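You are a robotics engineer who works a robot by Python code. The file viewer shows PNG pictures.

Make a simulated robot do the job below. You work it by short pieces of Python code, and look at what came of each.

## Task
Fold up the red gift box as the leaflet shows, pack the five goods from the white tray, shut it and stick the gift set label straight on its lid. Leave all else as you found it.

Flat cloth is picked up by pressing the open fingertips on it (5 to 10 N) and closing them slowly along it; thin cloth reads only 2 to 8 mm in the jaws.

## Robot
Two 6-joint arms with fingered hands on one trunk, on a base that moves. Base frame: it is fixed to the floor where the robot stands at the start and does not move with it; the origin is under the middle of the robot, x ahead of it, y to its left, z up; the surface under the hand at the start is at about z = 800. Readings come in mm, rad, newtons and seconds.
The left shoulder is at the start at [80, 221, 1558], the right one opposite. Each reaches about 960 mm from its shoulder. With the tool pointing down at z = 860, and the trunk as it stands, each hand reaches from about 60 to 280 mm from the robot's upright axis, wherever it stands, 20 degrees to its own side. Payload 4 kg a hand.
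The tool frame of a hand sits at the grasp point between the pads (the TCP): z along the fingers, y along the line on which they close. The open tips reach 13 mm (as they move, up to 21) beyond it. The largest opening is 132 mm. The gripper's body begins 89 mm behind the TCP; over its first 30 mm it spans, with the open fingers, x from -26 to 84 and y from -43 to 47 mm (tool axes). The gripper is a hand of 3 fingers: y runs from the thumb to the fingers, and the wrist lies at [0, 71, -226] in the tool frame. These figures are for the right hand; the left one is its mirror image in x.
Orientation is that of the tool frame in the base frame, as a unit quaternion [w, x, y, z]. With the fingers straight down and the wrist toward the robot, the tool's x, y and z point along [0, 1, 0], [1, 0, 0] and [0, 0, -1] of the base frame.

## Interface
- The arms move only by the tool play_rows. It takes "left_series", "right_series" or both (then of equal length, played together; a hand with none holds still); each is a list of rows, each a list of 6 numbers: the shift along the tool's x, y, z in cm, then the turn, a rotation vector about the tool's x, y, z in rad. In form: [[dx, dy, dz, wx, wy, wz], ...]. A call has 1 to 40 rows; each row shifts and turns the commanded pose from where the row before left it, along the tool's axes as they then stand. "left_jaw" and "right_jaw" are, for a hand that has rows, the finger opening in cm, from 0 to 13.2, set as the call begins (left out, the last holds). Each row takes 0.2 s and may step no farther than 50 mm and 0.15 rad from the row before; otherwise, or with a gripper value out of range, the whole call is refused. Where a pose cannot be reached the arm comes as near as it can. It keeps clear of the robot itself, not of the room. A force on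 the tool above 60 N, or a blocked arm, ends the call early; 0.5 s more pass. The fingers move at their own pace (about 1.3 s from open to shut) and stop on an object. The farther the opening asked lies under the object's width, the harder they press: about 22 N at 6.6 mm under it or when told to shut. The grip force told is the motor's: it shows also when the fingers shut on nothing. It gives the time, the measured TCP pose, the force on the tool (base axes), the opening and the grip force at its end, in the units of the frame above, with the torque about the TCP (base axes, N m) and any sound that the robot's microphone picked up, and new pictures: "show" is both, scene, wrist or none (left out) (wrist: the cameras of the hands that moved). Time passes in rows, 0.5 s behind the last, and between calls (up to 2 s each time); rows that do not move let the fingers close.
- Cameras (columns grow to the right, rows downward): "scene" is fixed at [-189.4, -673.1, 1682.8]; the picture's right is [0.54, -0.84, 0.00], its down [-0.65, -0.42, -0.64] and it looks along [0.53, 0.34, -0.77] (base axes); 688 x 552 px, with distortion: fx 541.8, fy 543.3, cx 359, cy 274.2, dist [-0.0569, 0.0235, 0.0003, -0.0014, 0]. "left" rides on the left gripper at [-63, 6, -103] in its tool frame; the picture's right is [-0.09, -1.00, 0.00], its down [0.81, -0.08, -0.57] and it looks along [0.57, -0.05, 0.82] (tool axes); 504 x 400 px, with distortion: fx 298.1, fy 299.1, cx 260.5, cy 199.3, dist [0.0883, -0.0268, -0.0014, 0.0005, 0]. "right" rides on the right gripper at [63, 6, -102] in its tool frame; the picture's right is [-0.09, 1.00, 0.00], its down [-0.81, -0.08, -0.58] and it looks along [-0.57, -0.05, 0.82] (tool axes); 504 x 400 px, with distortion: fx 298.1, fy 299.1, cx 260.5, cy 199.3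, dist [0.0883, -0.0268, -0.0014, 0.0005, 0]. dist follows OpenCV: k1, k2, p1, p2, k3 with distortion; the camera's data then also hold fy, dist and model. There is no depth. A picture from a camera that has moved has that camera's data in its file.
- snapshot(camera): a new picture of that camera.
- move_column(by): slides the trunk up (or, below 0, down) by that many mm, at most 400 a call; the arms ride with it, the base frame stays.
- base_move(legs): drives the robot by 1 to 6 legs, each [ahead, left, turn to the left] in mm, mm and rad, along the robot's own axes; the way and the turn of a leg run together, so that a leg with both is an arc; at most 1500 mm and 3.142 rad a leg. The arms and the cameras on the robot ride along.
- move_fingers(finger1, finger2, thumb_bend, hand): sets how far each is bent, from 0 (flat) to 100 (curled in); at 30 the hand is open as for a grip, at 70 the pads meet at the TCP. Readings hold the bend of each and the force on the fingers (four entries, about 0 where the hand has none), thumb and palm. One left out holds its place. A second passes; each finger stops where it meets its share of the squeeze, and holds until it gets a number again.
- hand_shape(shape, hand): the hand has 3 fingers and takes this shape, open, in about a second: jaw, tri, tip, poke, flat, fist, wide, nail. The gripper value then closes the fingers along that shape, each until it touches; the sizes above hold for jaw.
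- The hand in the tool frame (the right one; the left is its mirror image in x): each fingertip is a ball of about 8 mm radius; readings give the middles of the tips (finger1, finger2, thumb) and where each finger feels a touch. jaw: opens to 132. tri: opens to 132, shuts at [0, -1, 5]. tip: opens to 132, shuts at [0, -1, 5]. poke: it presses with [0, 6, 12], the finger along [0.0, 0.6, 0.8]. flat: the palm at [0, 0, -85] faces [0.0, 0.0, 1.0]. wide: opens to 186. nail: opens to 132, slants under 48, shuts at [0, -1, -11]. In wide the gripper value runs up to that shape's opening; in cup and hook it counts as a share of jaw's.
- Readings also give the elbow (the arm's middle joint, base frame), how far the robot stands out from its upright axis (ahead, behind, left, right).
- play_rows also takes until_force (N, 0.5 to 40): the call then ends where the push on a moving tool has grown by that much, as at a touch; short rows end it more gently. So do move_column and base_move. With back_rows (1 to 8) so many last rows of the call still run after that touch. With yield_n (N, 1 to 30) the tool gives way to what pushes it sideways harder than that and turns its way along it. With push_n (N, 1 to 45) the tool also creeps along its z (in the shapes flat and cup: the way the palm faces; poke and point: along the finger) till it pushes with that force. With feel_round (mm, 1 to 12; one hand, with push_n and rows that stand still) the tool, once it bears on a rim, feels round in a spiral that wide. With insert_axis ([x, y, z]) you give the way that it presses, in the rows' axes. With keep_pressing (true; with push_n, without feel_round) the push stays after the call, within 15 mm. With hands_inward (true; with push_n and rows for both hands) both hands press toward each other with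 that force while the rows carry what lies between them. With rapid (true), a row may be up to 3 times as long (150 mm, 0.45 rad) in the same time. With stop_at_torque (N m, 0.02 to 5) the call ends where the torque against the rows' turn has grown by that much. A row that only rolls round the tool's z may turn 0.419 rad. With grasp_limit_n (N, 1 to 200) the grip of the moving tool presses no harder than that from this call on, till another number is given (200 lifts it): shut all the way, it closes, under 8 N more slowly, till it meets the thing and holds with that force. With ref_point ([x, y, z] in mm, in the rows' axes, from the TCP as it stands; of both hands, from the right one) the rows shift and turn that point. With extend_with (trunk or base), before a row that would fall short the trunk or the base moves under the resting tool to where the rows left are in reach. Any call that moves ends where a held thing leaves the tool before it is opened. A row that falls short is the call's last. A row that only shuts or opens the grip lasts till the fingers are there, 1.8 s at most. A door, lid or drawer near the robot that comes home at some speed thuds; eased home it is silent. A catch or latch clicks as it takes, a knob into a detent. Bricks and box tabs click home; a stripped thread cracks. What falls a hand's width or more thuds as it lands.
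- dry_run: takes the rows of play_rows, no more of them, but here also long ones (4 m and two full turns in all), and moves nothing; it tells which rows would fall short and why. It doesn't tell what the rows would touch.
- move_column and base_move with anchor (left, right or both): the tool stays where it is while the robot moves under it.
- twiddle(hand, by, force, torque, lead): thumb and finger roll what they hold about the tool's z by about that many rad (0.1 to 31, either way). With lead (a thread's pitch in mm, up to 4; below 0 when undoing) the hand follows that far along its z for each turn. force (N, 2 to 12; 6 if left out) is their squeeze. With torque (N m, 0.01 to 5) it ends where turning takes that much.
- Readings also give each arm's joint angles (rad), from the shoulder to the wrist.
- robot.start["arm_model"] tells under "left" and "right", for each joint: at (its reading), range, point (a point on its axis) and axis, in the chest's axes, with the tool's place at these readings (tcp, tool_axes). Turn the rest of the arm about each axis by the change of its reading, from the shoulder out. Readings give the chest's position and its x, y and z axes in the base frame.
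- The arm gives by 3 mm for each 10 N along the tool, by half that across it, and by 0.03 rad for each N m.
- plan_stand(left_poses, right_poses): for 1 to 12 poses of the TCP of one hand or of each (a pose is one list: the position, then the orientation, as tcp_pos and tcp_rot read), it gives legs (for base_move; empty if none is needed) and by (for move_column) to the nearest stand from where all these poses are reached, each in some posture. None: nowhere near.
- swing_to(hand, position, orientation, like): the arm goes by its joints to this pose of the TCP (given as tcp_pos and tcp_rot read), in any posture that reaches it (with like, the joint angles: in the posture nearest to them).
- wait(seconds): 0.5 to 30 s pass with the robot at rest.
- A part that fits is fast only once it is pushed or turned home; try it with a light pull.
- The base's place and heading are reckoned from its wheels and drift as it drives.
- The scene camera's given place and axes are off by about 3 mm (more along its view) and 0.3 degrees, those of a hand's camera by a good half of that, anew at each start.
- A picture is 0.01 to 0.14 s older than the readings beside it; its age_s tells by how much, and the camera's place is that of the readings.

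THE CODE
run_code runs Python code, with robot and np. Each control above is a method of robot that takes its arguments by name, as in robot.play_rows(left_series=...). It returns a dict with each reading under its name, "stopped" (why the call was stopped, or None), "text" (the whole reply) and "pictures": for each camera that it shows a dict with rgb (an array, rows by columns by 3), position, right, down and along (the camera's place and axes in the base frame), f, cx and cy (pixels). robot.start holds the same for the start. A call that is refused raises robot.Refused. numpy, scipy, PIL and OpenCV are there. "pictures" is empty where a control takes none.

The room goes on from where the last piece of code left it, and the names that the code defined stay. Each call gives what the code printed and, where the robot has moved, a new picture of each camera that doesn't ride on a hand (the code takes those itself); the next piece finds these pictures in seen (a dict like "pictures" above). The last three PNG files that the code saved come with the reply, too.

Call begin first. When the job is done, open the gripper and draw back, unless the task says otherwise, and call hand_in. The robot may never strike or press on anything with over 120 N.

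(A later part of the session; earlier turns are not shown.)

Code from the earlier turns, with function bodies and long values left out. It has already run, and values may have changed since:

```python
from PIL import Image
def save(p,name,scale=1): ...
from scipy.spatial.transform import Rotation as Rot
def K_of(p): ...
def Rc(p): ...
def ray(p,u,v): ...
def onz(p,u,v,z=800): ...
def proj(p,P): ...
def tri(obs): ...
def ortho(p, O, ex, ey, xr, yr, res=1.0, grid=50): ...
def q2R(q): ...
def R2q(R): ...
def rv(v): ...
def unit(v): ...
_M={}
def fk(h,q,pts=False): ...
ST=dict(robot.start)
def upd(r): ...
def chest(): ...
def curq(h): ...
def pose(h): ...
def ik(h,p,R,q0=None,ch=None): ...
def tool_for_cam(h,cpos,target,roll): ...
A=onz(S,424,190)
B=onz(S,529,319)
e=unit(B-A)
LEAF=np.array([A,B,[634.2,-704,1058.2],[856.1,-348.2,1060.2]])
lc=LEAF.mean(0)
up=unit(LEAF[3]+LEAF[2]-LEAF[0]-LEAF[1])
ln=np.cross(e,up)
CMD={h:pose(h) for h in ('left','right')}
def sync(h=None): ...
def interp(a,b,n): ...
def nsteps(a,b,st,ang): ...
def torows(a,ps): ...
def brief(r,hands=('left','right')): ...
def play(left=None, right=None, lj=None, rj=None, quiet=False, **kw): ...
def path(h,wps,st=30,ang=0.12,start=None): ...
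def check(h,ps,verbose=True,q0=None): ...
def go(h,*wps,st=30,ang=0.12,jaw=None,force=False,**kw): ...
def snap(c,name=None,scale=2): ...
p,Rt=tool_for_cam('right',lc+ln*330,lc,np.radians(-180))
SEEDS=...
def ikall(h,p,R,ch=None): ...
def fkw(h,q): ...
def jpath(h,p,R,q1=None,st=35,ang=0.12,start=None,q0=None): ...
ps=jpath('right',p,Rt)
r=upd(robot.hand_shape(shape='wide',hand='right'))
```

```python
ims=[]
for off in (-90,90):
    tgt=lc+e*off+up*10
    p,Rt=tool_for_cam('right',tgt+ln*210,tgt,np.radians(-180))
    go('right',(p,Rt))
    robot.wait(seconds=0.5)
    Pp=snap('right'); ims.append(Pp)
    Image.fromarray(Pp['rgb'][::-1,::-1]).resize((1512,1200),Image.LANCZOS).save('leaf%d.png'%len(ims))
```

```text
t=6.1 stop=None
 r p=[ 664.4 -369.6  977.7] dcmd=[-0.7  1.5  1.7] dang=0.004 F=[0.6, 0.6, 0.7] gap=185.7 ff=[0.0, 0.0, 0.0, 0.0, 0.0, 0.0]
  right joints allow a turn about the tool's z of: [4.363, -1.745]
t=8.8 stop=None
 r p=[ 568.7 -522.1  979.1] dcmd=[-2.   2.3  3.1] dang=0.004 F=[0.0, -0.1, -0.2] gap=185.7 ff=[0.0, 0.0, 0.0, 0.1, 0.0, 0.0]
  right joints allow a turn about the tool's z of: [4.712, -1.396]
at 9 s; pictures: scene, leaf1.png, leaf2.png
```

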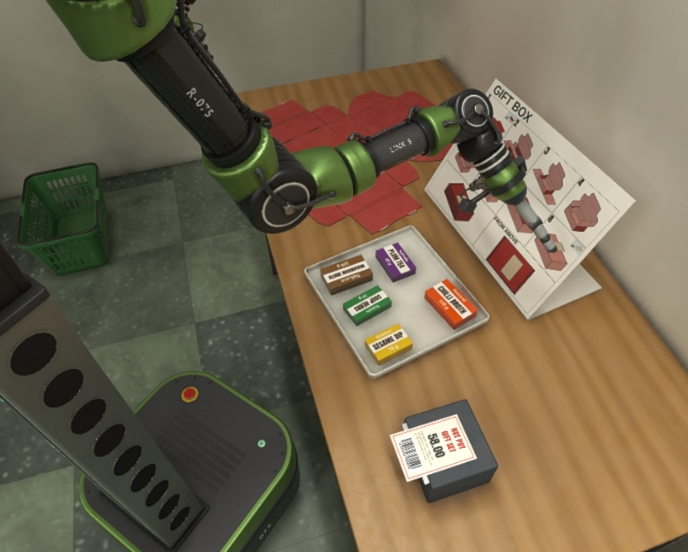

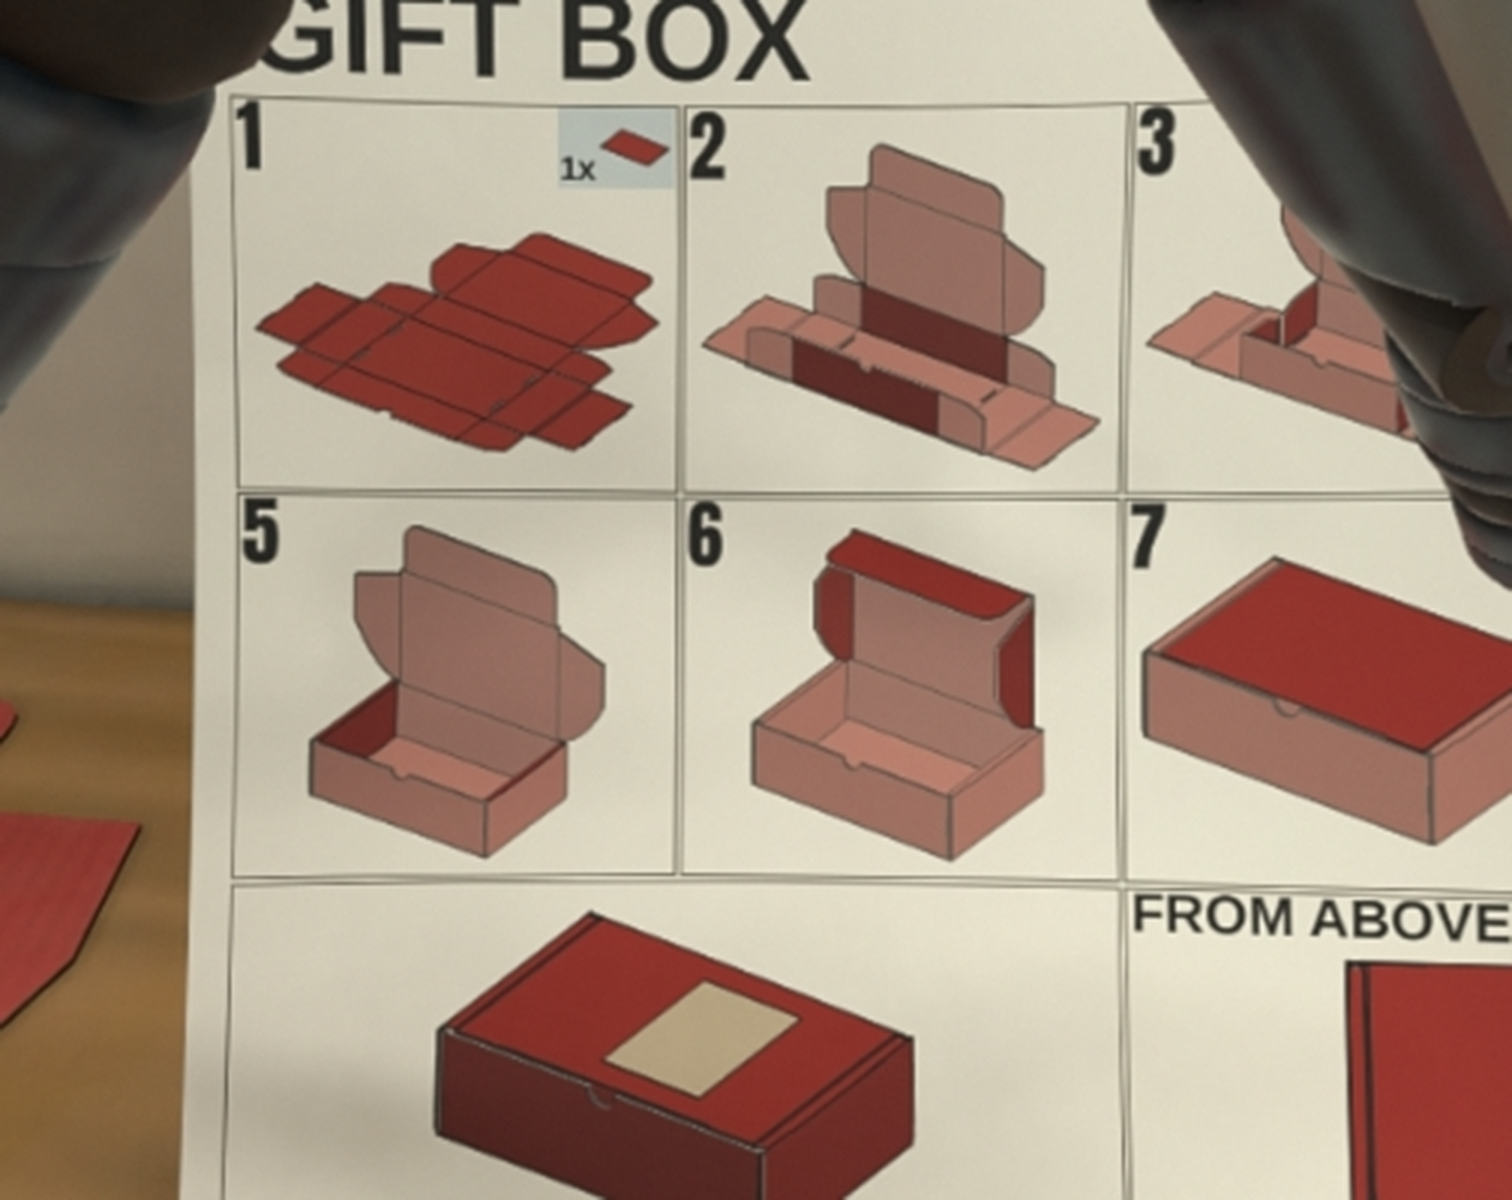

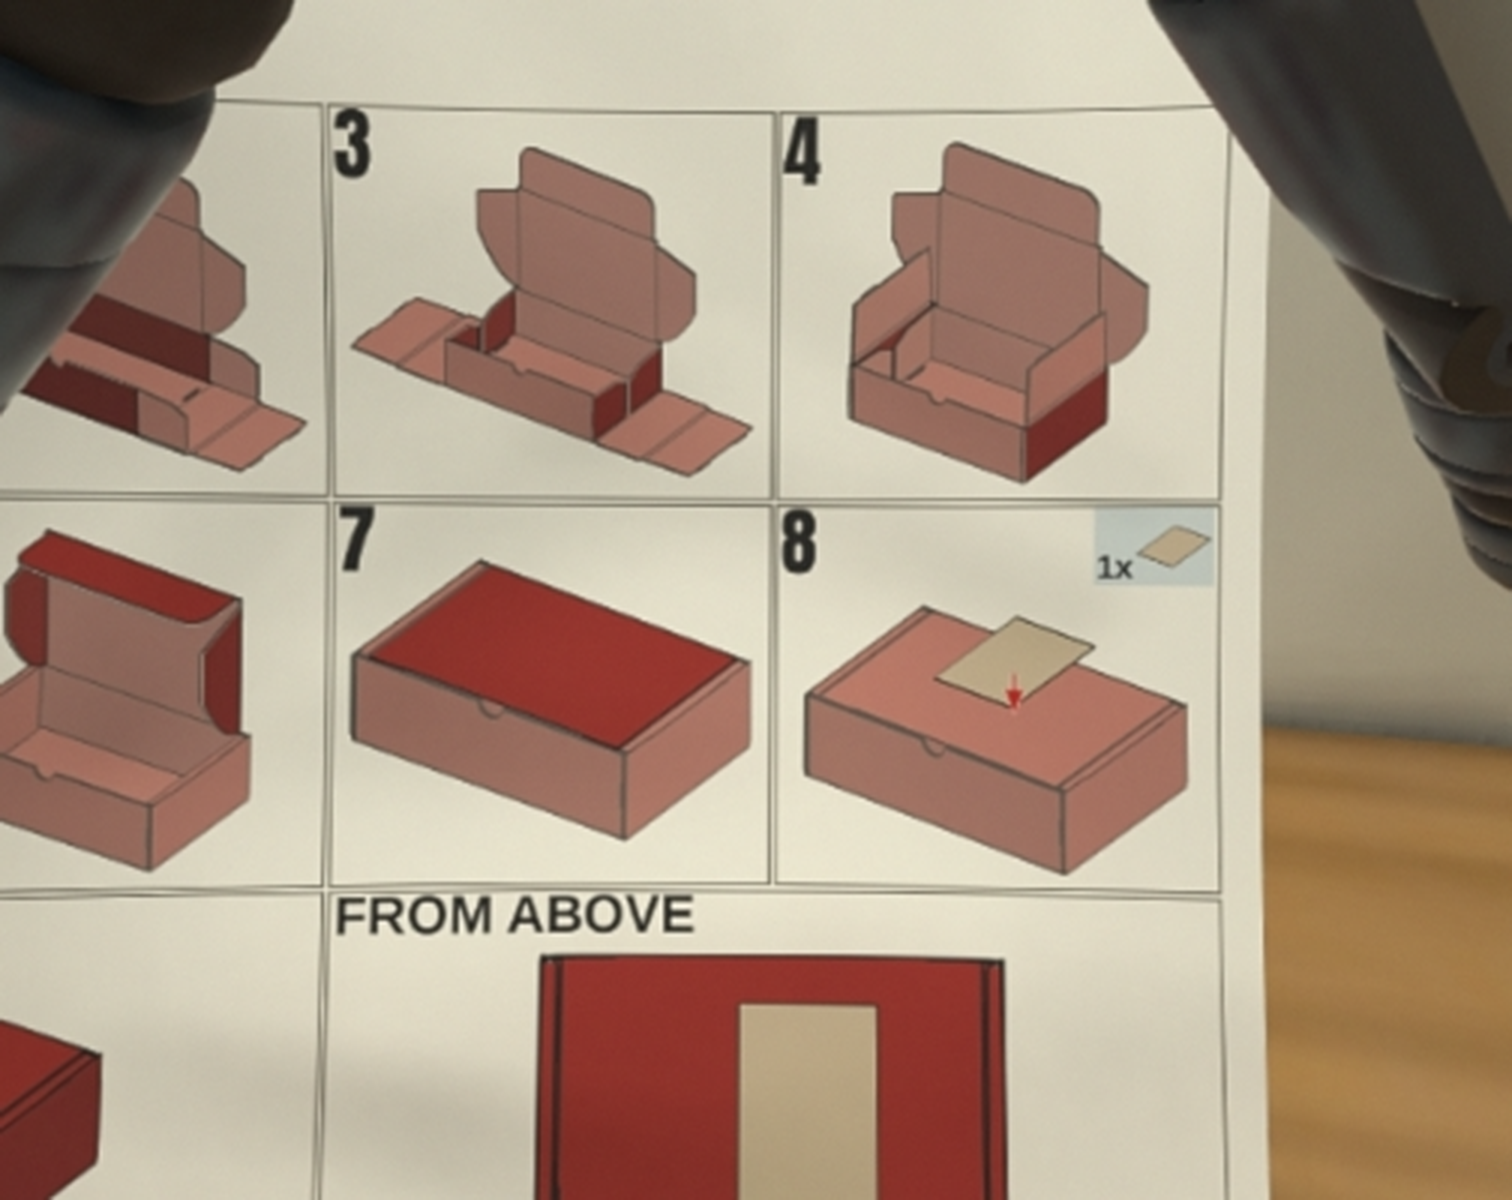

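```python
def look(h,cpos,target,rolls=range(-180,180,15),pref=None):
    best=None; q0=curq(h)
    for roll in rolls:
        p,Rt=tool_for_cam(h,np.array(cpos,float),np.array(target,float),np.radians(roll))
        q,err=ik(h,p,Rt)
        if err>0.005: continue
        lo,hi=_M[h]['rng'].T; m=min((q-lo).min(),(hi-q).min())
        c=abs(q-q0).sum()-6*min(m,0.4)
        if best is None or c<best[0]: best=(c,roll,p,Rt,q)
    if best is None: raise Exception('no look pose')
    print('look roll',best[1],best[2].round(),best[3][:,2].round(2))
    return best[2],best[3],best[4]
p,Rt=tool_for_cam('right',lc+ln*380,lc,np.radians(-180))
go('right',(p,Rt),quiet=True)
p,Rt,q=look('right',[520,-60,1230],[720,0,800])
play(right=jpath('right',p,Rt,q))
robot.wait(seconds=0.5)
P2=snap('right','r.png',2.5)
```

```text
look roll 135 [ 568.  -51. 1118.] [ 0.11 -0.39 -0.91]
right jpath n 14 q [ 0.09 -0.03  1.92 -0.85 -1.74 -1.26] -> [-0.62  0.35  1.58 -0.99 -1.58 -2.34] zmin 1054
t=15.3 stop=None
 r p=[ 566.8  -47.5 1119.5] dcmd=[-1.6  3.3  2. ] dang=0.007 F=[0.2, -0.2, 0.6] gap=185.7 ff=[0.0, 0.1, 0.0, 0.0, 0.0, 0.0]
  right joints allow a turn about the tool's z of: [0.698, -0.524]
at 16 s; pictures: scene, r.png
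```

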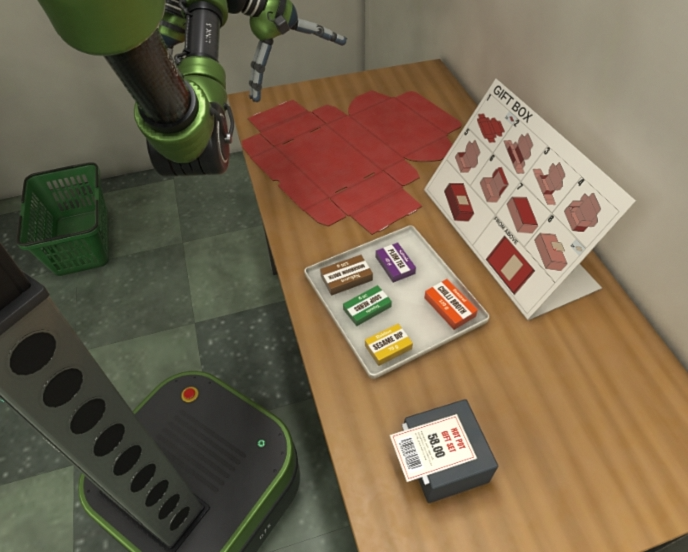

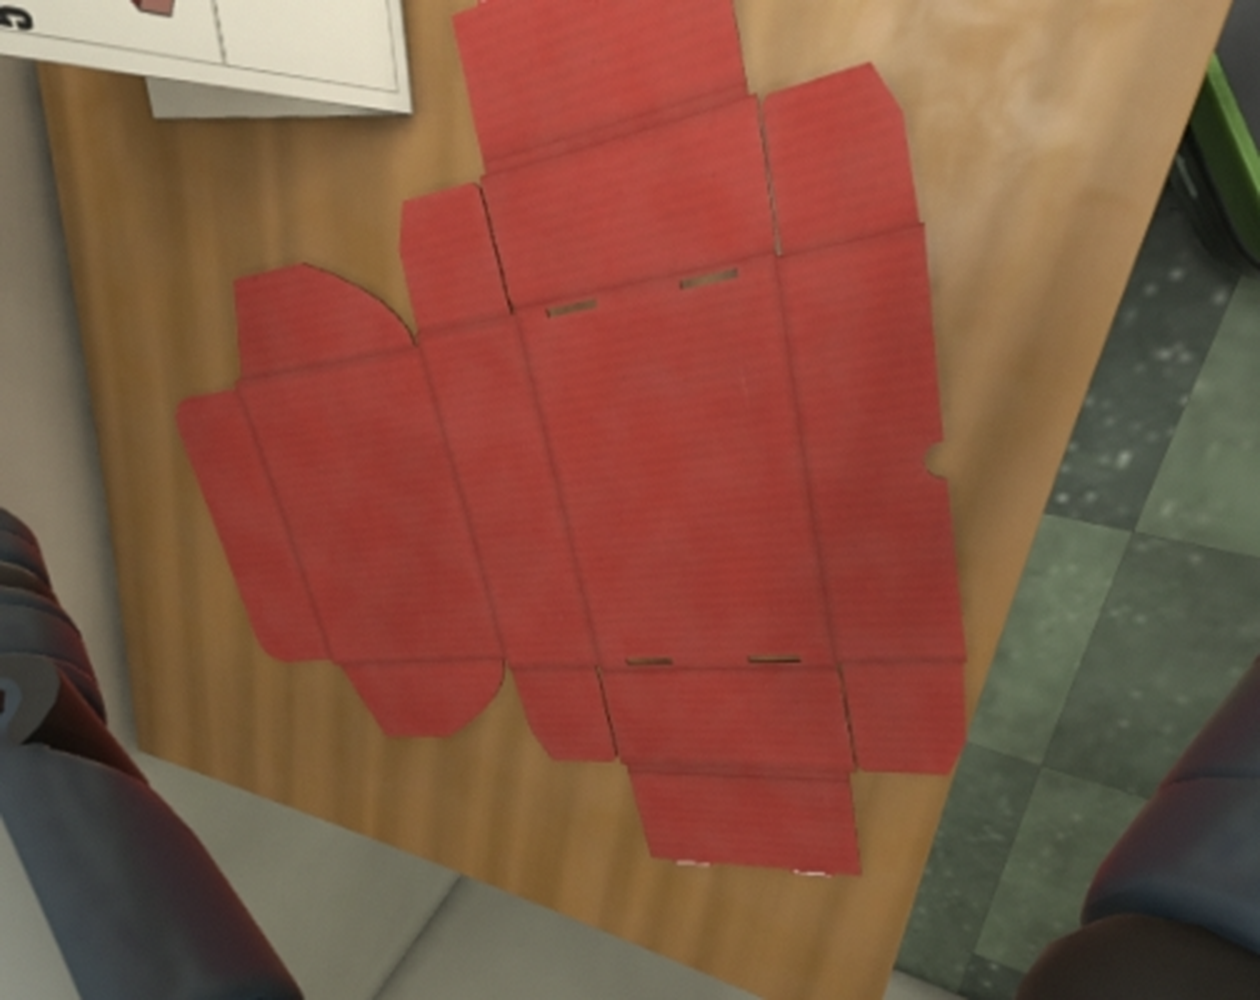

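```python
S0=seen['scene']
def px(u,v,s=2.5): return ((u+0.5)/s-0.5,(v+0.5)/s-0.5)
pts=dict(FR=(778,254),BR=(514,315),BL=(598,667),FL=(838,664),FRt=(924,223),FLt=(966,660),hingeR=(417,343),hingeL=(507,662),lidFR=(239,387),lidFL=(331,660))
W={k:onz(P2,*px(*v),802) for k,v in pts.items()}
for k,v in W.items(): print(k,v.round(1))
O=(W['FR']+W['BR']+W['BL']+W['FL'])/4
ex=unit(W['FR']+W['BR']-W['FL']-W['BL']); ey=np.cross([0,0,1],ex); print(O,ex,ey,np.degrees(np.arctan2(ey[1],ey[0])))
for k,v in W.items(): print(k,((v-O)@ex).round(1),((v-O)@ey).round(1))
Image.fromarray(ortho(P2,O,ex,ey,(-330,330),(-220,440),0.55,50)).save('o1.png')
Image.fromarray(ortho(S0,O,ex,ey,(-330,330),(-220,440),0.55,50)).save('o2.png')
```

```text
FR [579.9 -88.5 802. ]
BR [ 736.4 -141.9  802. ]
BL [818.2  88.3 802. ]
FL [662.5 144.1 802. ]
FRt [511.6 -62.9 802. ]
FLt [593.4 166.6 802. ]
hingeR [ 808.2 -162.1  802. ]
hingeL [884.7  58.5 802. ]
lidFR [ 957.7 -208.1  802. ]
lidFL [1033.5   -1.4  802. ]
[6.99227796e+02 5.01792954e-01 8.02000000e+02] [-0.33497721 -0.94222623  0.        ] [ 0.94222623 -0.33497721  0.        ] -19.57115186729438
FR 123.8 -82.7
BR 121.7 82.7
BL -122.6 82.7
FL -123.0 -82.7
FRt 122.6 -155.6
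FLt -121.0 -155.4
hingeR 116.7 157.1
hingeL -116.8 155.3
lidFR 110.0 313.5
lidFL -110.2 315.6
at 16 s; pictures: o1.png, o2.png
```

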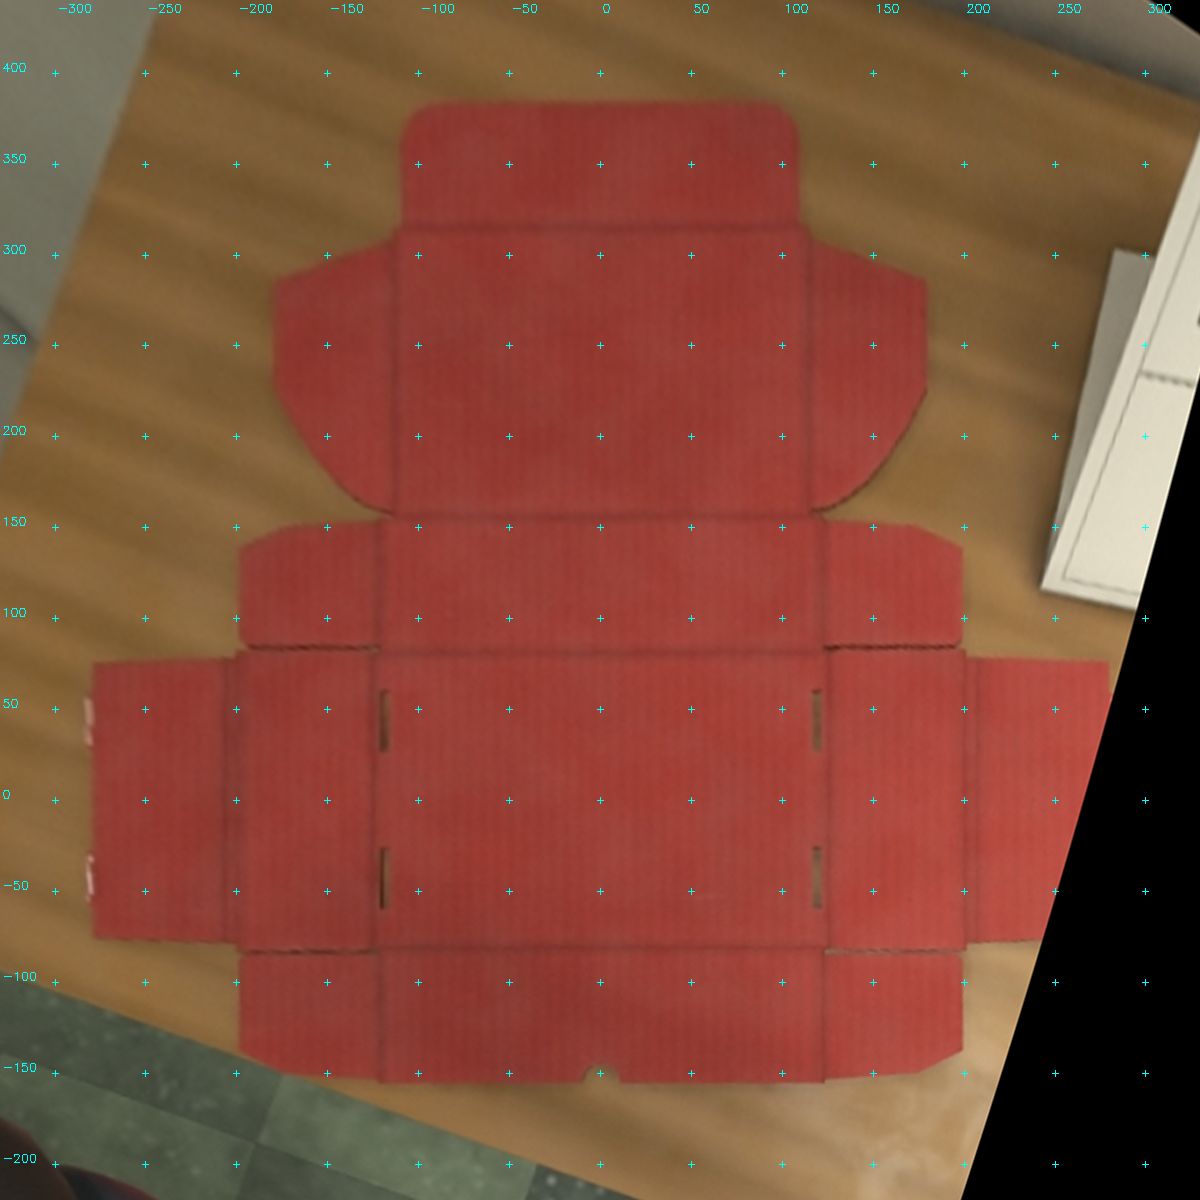

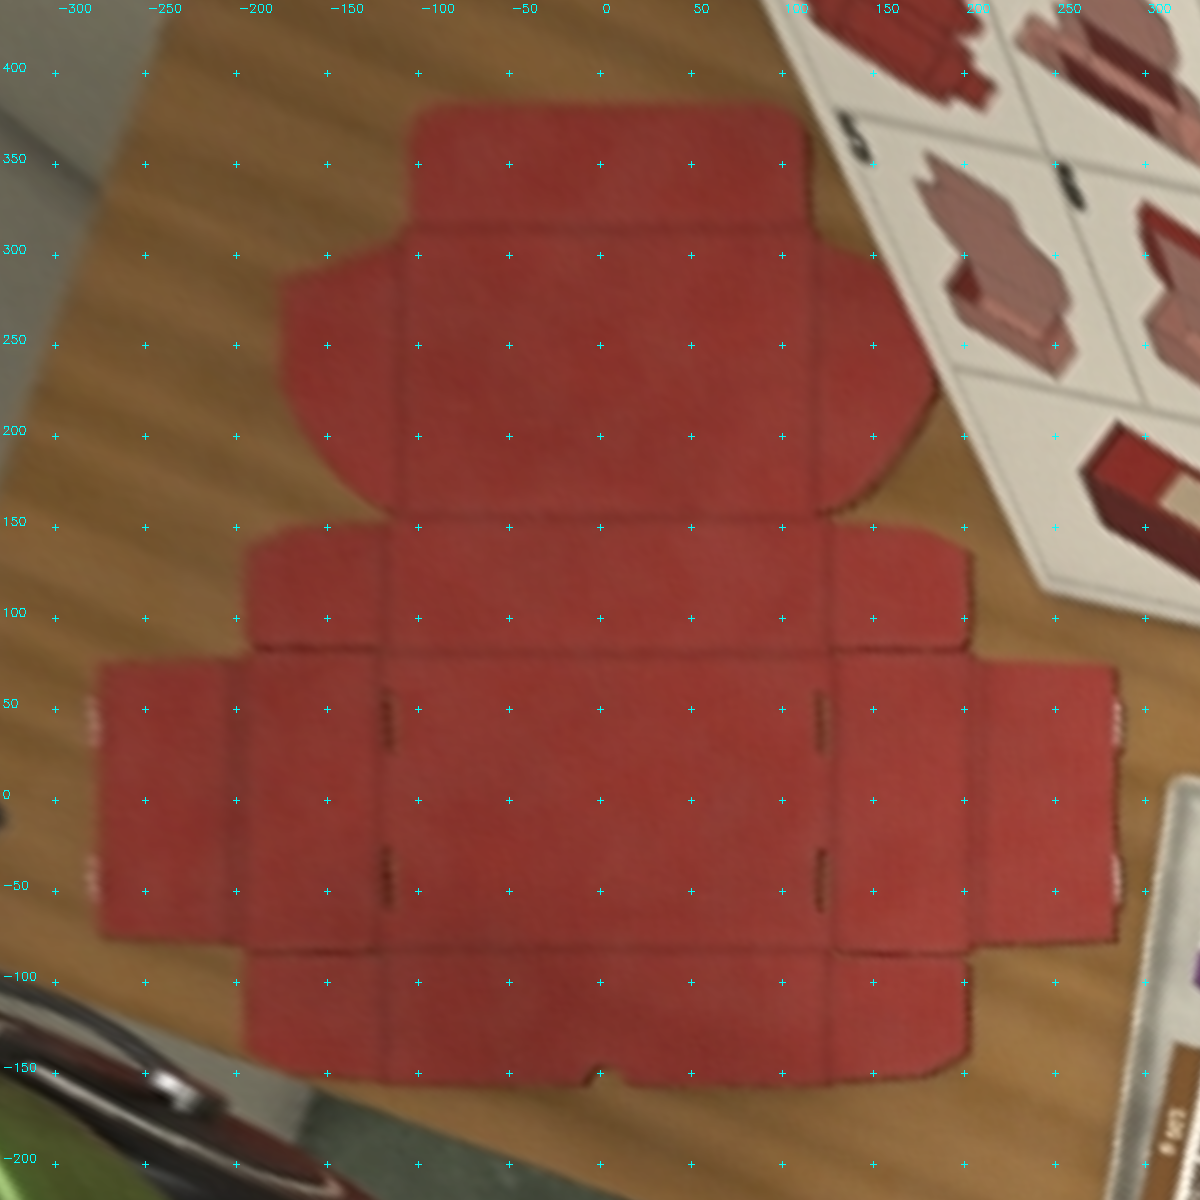

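```python
def hold(h,n=1): return [CMD[h]]*n
def shape(h,s,quiet=True):
    r=upd(robot.hand_shape(shape=s,hand=h))
    if not quiet: brief(r,(h,))
    return r
def jaw(h,mm,n=1,quiet=True,**kw):
    return play(**{h:hold(h,n),h[0]+'j':mm},quiet=quiet,**kw)
shape('left','wide')
p0,R0=pose('right')
tgt=p0+R0@np.array([0,0,-30.]); 
print(R0.round(2))
cp=tgt+R0[:,0]*(-260)
print(cp)
for sgn in (1,-1):
    try:
        cp=tgt+R0[:,0]*sgn*260; print(cp); look('left',cp,tgt)
    except Exception as ex_: print(ex_)
```

```text
[[-0.5  -0.86  0.11]
 [-0.82  0.42 -0.4 ]
 [ 0.3  -0.29 -0.91]]
[ 692.61778358  173.47349319 1068.65099287]
[ 433.90005802 -250.4313516  1222.82563749]
look roll 75 [ 500. -156. 1191.] [ 0.9   0.42 -0.1 ]
[ 692.61778358  173.47349319 1068.65099287]
look roll -150 [ 635.   73. 1097.] [-0.24 -0.94 -0.23]
at 17 s; pictures: scene
```

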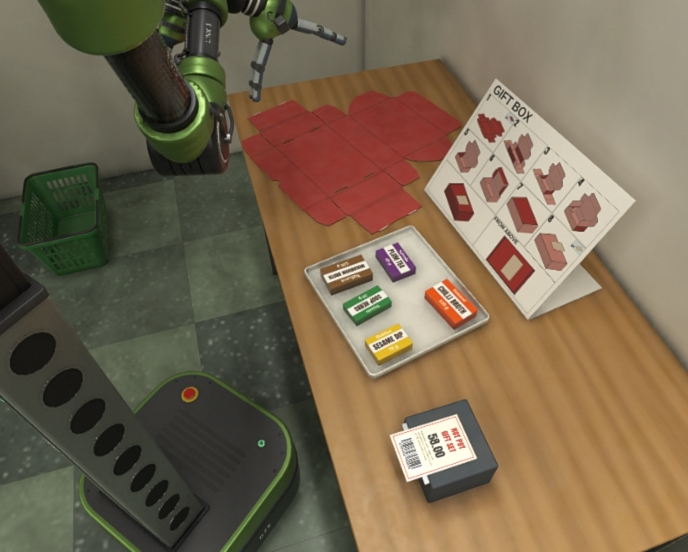

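```python
shape('right','nail')
cp=tgt+R0[:,0]*(-250)
p,Rt,q=look('left',cp,tgt)
ps=jpath('left',p,Rt,q); print([x[0].round().tolist() for x in ps])
play(left=ps)
def upright(Pp,Rtool,ptool,xplane=0,res=0.35):
    im=ortho(Pp,ptool+Rtool[:,0]*xplane,Rtool[:,1],-Rtool[:,2],(-100,100),(-40,150),res,20)
    return im
tiles=[]
for sh,g in (('nail',48),('nail',20),('nail',0),('tip',20)):
    if ST['right_shape']!=sh: shape('right',sh)
    jaw('right',g); upd(robot.wait(seconds=0.7))
    print(sh,g,ST['right_finger_gap'],ST['right_bend'],ST['right_fingertips'])
    Pp=snap('left'); p0,R0=pose('right'); tiles.append(upright(Pp,R0,p0))
save(Pp,'l.png',2)
Image.fromarray(np.vstack([np.hstack(tiles[:2]),np.hstack(tiles[2:])])).save('shapes.png')
```

```text
look roll -180 [ 626.   67. 1100.] [-0.5  -0.81 -0.31]
left jpath n 29 q [ 0.22  0.83  0.44 -0.15 -1.96 -0.23] -> [ 0.11  0.89  0.21  1.43 -1.45  2.41] zmin 959
[[617.0, 351.0, 969.0], [622.0, 345.0, 967.0], [625.0, 339.0, 965.0], [628.0, 332.0, 963.0], [630.0, 326.0, 962.0], [632.0, 319.0, 960.0], [633.0, 312.0, 960.0], [633.0, 305.0, 959.0], [633.0, 297.0, 959.0], [632.0, 288.0, 959.0], [630.0, 279.0, 959.0], [629.0, 270.0, 960.0], [626.0, 260.0, 962.0], [624.0, 249.0, 964.0], [622.0, 238.0, 966.0], [619.0, 226.0, 970.0], [617.0, 214.0, 974.0], [614.0, 202.0, 979.0], [612.0, 189.0, 985.0], [610.0, 175.0, 992.0], [609.0, 162.0, 1000.0], [608.0, 149.0, 1009.0], [608.0, 135.0, 1019.0], [609.0, 122.0, 1030.0], [611.0, 110.0, 1043.0], [613.0, 98.0, 1056.0], [616.0, 86.0, 1070.0], [621.0, 76.0, 1084.0], [626.0, 67.0, 1100.0]]
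t=24.2 stop=None
 l p=[ 625.7   67.7 1098.9] dcmd=[-0.4  0.7 -0.8] dang=0.005 F=[1.6, 0.3, 0.4] gap=183.5 ff=[0.1, 0.1, 0.0, 0.0, 0.0, 0.0]
  left joints allow a turn about the tool's z of: [0.0, -0.349]
nail 48 48.1 [59.0, 59.0, 48.0] [[11.8, 32.0, -10.9], [-12.2, 31.8, -10.6], [0.3, -33.6, -12.4]]
nail 20 20.5 [70.0, 70.0, 48.0] [[12.0, 18.2, -10.4], [-12.1, 17.8, -11.3], [0.5, -18.7, -11.7]]
nail 0 0.0 [76.0, 76.0, 62.0] [[11.3, 3.3, -10.6], [-12.0, 3.5, -11.3], [0.5, -4.0, -13.5]]
tip 20 19.6 [64.0, 64.0, 64.0] [[12.2, 17.8, 5.1], [-12.0, 16.8, 5.0], [0.1, -18.4, 3.5]]
at 36 s; pictures: scene, l.png, shapes.png
```

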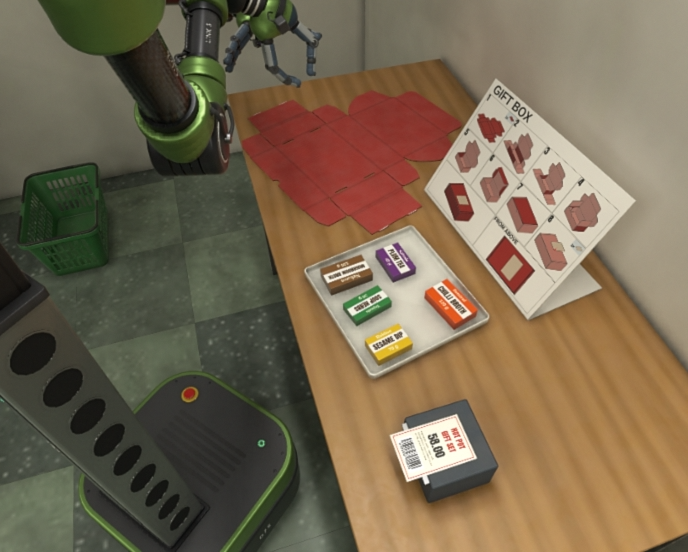

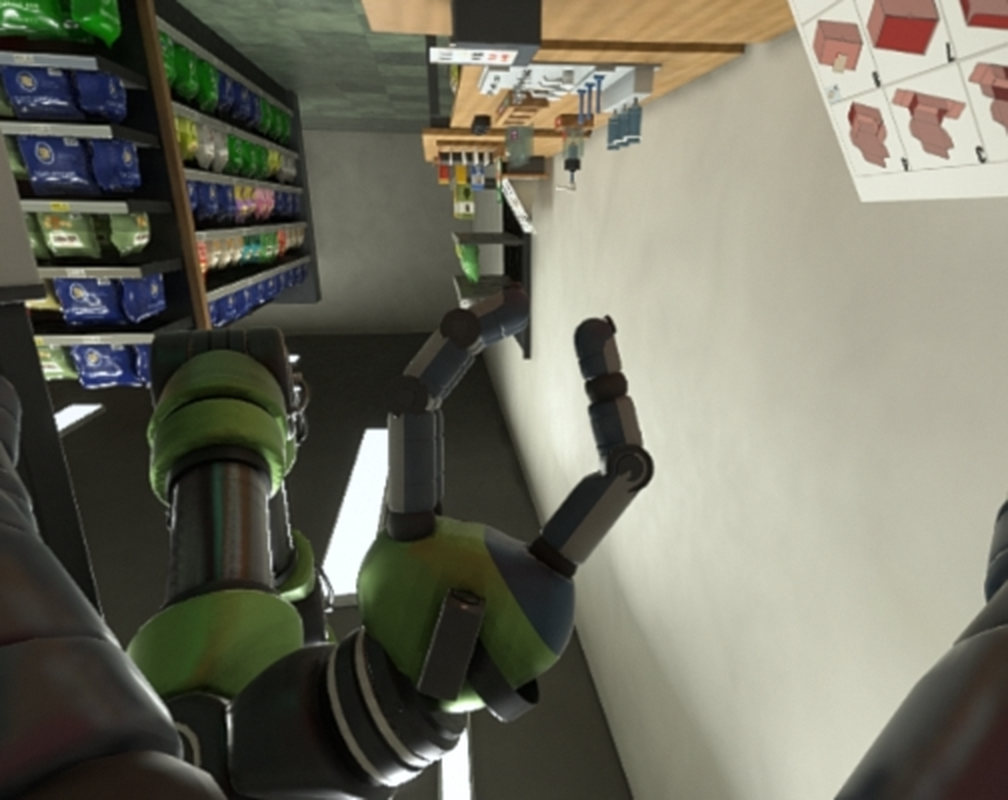

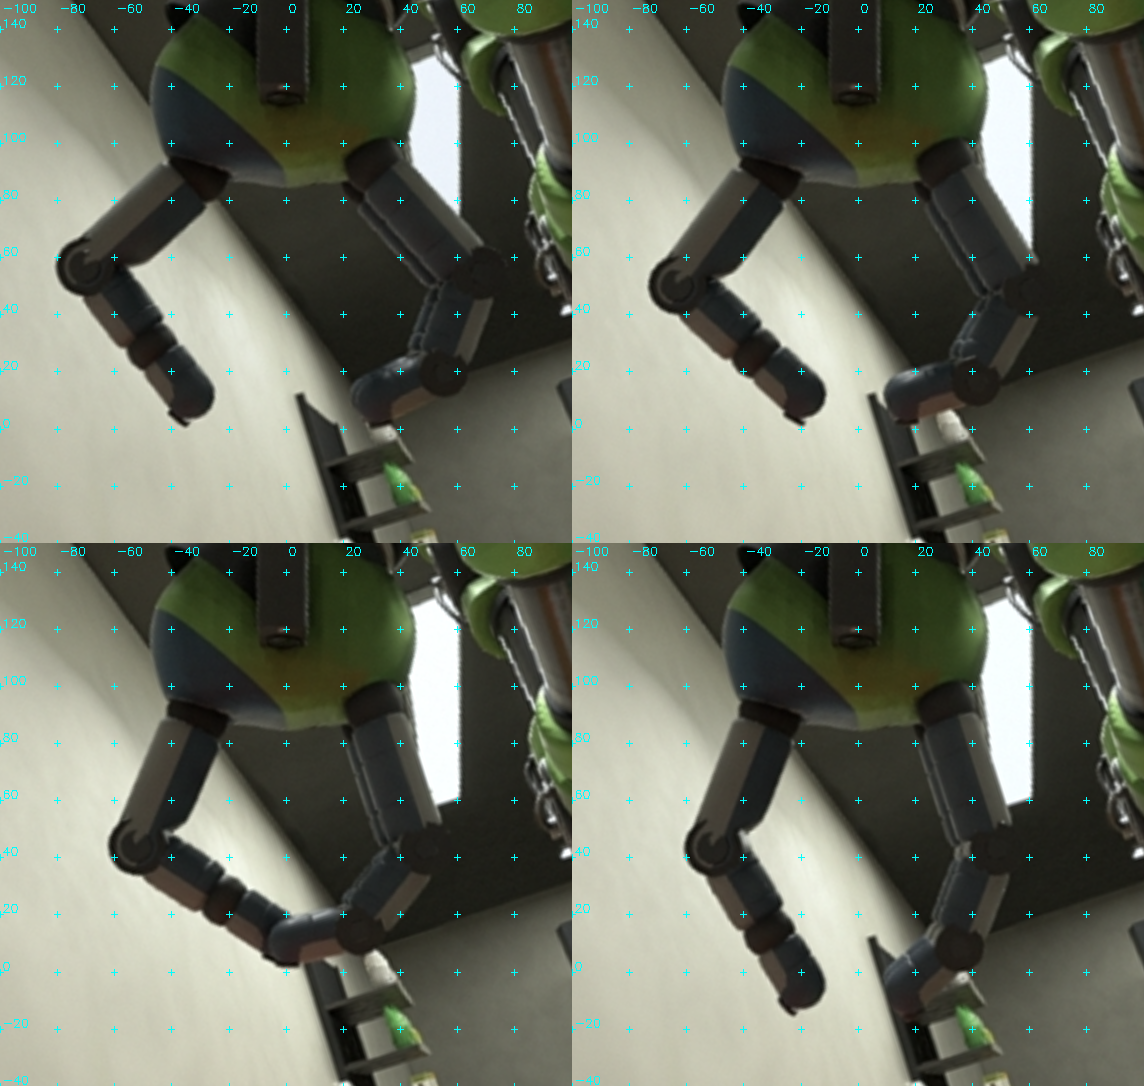

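```python
tiles=[];zoom=[]
for sh,g in (('poke',None),('flat',None),('fist',None),('jaw',0),('jaw',70),('jaw',132)):
    if ST['right_shape']!=sh: shape('right',sh)
    if g is not None: jaw('right',g)
    upd(robot.wait(seconds=0.7))
    print(sh,g,ST['right_finger_gap'],ST['right_bend'],ST['right_fingertips'])
    Pp=snap('left'); p0,R0=pose('right'); tiles.append(upright(Pp,R0,p0,res=0.4))
Image.fromarray(np.vstack([np.hstack(tiles[:3]),np.hstack(tiles[3:])])).save('shapes.png')
tiles=[]
for b in ((0,0,0),(15,15,15),(50,50,50),(80,80,80),(100,100,0),(0,0,100)):
    r=upd(robot.move_fingers(finger1=b[0],finger2=b[1],thumb_bend=b[2],hand='right')); upd(robot.wait(seconds=1.0))
    print(b,ST['right_finger_gap'],ST['right_bend'],ST['right_fingertips'])
    Pp=snap('left'); p0,R0=pose('right'); tiles.append(upright(Pp,R0,p0,res=0.4))
Image.fromarray(np.vstack([np.hstack(tiles[:3]),np.hstack(tiles[3:])])).save('shapes2.png')
```

```text
poke None 0.0 [74.0, 75.0, 74.0] [[12.1, 15.4, -20.7], [-11.9, 12.3, -21.5], [-0.2, 26.9, -13.6]]
flat None 0.0 [62.0, 62.0, 0.0] [[12.1, 14.6, 14.6], [-12.0, 12.7, 15.2], [-0.3, 20.1, 2.7]]
fist None 0.0 [100.0, 100.0, 70.0] [[12.2, -35.2, -75.5], [-11.5, -37.5, -74.0], [-0.5, 10.1, 2.0]]
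jaw 0 0.0 [100.0, 100.0, 70.0] [[11.8, -53.6, -52.6], [-12.2, -55.1, -51.8], [0.9, 6.4, 0.9]]
jaw 70 0.0 [100.0, 100.0, 70.0] [[12.0, -52.6, -56.0], [-11.6, -52.4, -56.3], [0.2, 5.2, -0.4]]
jaw 132 0.0 [100.0, 100.0, 31.0] [[12.4, -59.2, -46.5], [-12.2, -59.9, -46.6], [0.3, -25.8, 14.3]]
(0, 0, 0) 55.7 [100.0, 100.0, 8.0] [[12.0, -59.5, -54.5], [-11.6, -59.5, -54.2], [-0.4, -47.8, 13.8]]
(15, 15, 15) 55.8 [100.0, 100.0, 20.0] [[12.0, -61.5, -53.3], [-11.4, -62.0, -53.7], [-1.1, -44.3, 14.0]]
(50, 50, 50) 66.1 [100.0, 100.0, 74.0] [[12.5, -58.4, -57.8], [-12.5, -59.4, -57.0], [0.3, -5.4, 1.7]]
(80, 80, 80) 69.3 [100.0, 100.0, 79.0] [[12.4, -53.8, -59.8], [-11.8, -52.8, -58.8], [0.7, 9.2, -5.5]]
(100, 100, 0) 68.4 [100.0, 100.0, 0.0] [[13.0, -43.7, -66.0], [-12.2, -42.7, -66.3], [0.0, -34.2, 14.7]]
(0, 0, 100) 70.1 [100.0, 100.0, 82.0] [[12.1, -49.2, -61.3], [-12.2, -48.2, -60.9], [-0.8, 18.9, -11.4]]
at 79 s; pictures: scene, shapes.png, shapes2.png
```

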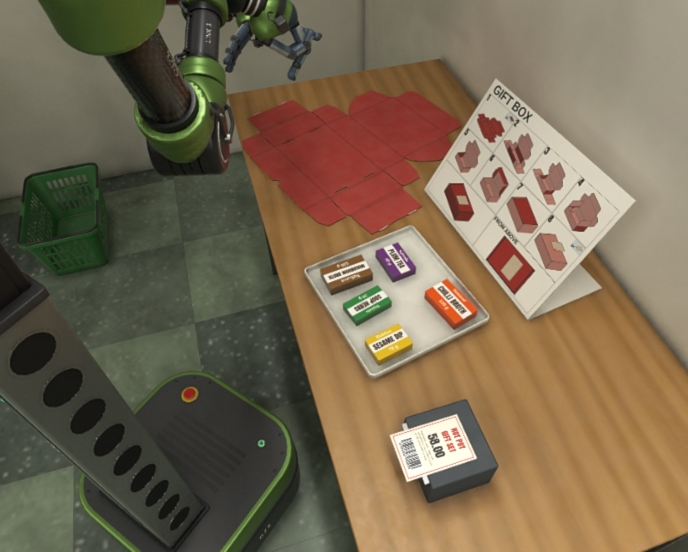

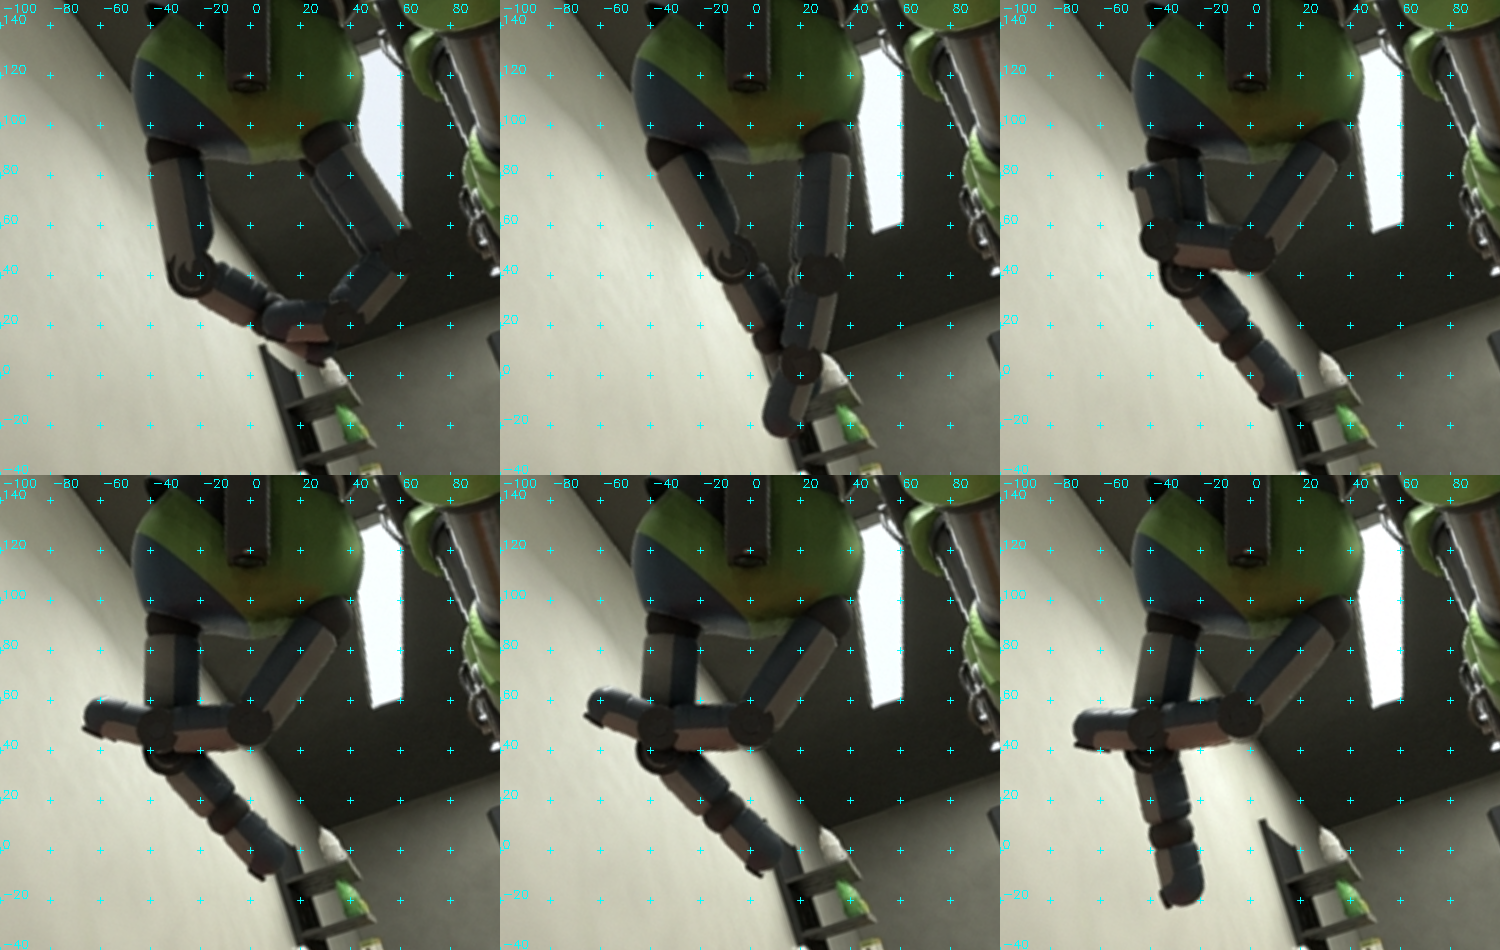

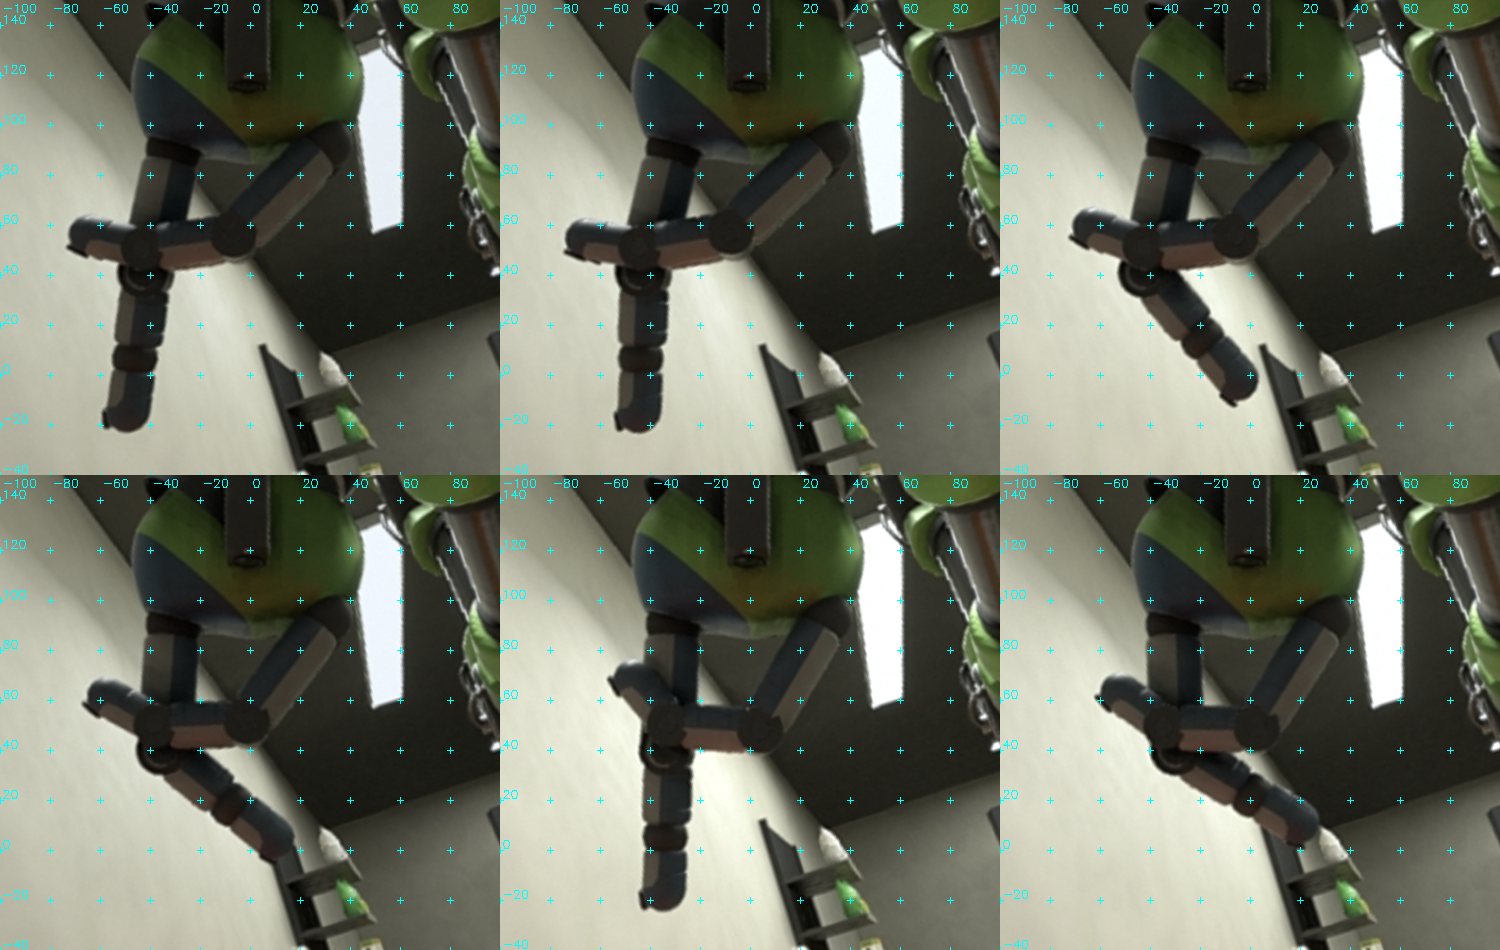

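```python
def fst(h='right'): print(ST[h+'_shape'],ST[h+'_finger_gap'],ST[h+'_finger_force'],ST[h+'_bend'],ST[h+'_fingertips'],ST[h+'_finger forces'])
print(r['text'])
tiles=[]
r=shape('right','wide',False); fst()
for i in range(3):
    upd(robot.wait(seconds=2)); fst()
    Pp=snap('left'); p0,R0=pose('right'); tiles.append(upright(Pp,R0,p0,res=0.4))
Image.fromarray(np.hstack(tiles)).save('shapes.png')
snap('right','r.png')
```

```text
t: 77.8
left_tcp_pos: [625.8, 67.7, 1098.6]
left_tcp_rot: [-0.5, -0.363, 0.722, -0.313]
left_wrist_force: [0.5, 0.3, -0.2]
left_mean force: [-0.19, 0.11, 0.0]
left_torque: [0.0, -0.03, 0.0]
left_finger_gap: 183.5
left_finger_force: 0.0
left_shape: wide
left_bend: [4.0, 4.0, 21.0]
left_finger forces: [0.0, 0.1, 0.0, 0.1, 0.0, 0.0]
left_fingertips: [[-11.5, 100.4, -11.9], [12.9, 101.0, -12.2], [-0.4, -101.7, -14.5]]
left_joint angles: [0.113, 0.794, 0.0, 0.408, 1.421, -1.464, 2.51]
left_elbow: [370.8, 254.7, 1321.4]
right_tcp_pos: [566.5, -50.7, 1118.4]
right_tcp_rot: [-0.056, -0.498, 0.841, -0.203]
right_wrist_force: [1.3, 0.5, 0.3]
right_mean force: [-0.09, 0.12, 0.03]
right_torque: [0.03, -0.03, 0.01]
right_finger_gap: 69.5
right_finger_force: 0.2
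right_shape: fingers
right_bend: [100.0, 100.0, 70.0]
right_finger forces: [0.0, 0.1, 0.1, 0.1, 0.0, 0.0]
right_fingertips: [[12.1, -49.2, -61.3], [-12.2, -48.2, -60.9], [-0.1, 1.6, 6.3]]
right_joint angles: [-0.63, 0.335, 0.0, 1.609, -0.998, -1.595, -2.344]
right_elbow: [205.8, -129.5, 1219.1]
trunk travel left (down, up): [-811.0, 29.0]
robot x, y, heading: [2.7, -1.1, 0.004]
stands out: [742.0, 290.0, 340.0, 320.0]
chest position: [6.1, 0.4, 1558.0]
chest axes: [[1.0, 0.0, -0.0031], [0.0, 1.0, -0.0008], [0.0031, 0.0008, 1.0]]
t=79.7 stop=None
 r p=[ 566.5  -50.7 1118.4] dcmd=[-1.9  0.1  0.9] dang=0.004 F=[-0.1, -0.4, 0.2] gap=0.2 ff=[0.1, 0.0, 0.0, 0.1, 0.0, 0.0]
wide 0.2 0.0 [96.0, 97.0, 31.0] [[11.9, -45.6, -26.7], [-11.6, -46.7, -28.4], [0.7, -32.6, 12.6]] [0.1, 0.0, 0.0, 0.1, 0.0, 0.0]
wide 0.2 0.1 [96.0, 96.0, 31.0] [[11.9, -45.6, -26.7], [-11.5, -46.0, -27.5], [-0.7, -31.6, 13.3]] [0.0, 0.1, 0.1, 0.0, 0.1, 0.0]
wide 0.2 0.1 [96.0, 96.0, 31.0] [[11.9, -45.6, -26.7], [-11.5, -46.0, -27.5], [-0.7, -31.6, 13.3]] [0.0, 0.0, 0.0, 0.1, 0.0, 0.0]
wide 0.2 0.1 [96.0, 96.0, 31.0] [[11.9, -45.6, -26.7], [-11.5, -46.0, -27.5], [-0.7, -31.6, 13.3]] [0.1, 0.0, 0.0, 0.0, 0.1, 0.0]
at 89 s; pictures: scene, shapes.png, r.png
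```

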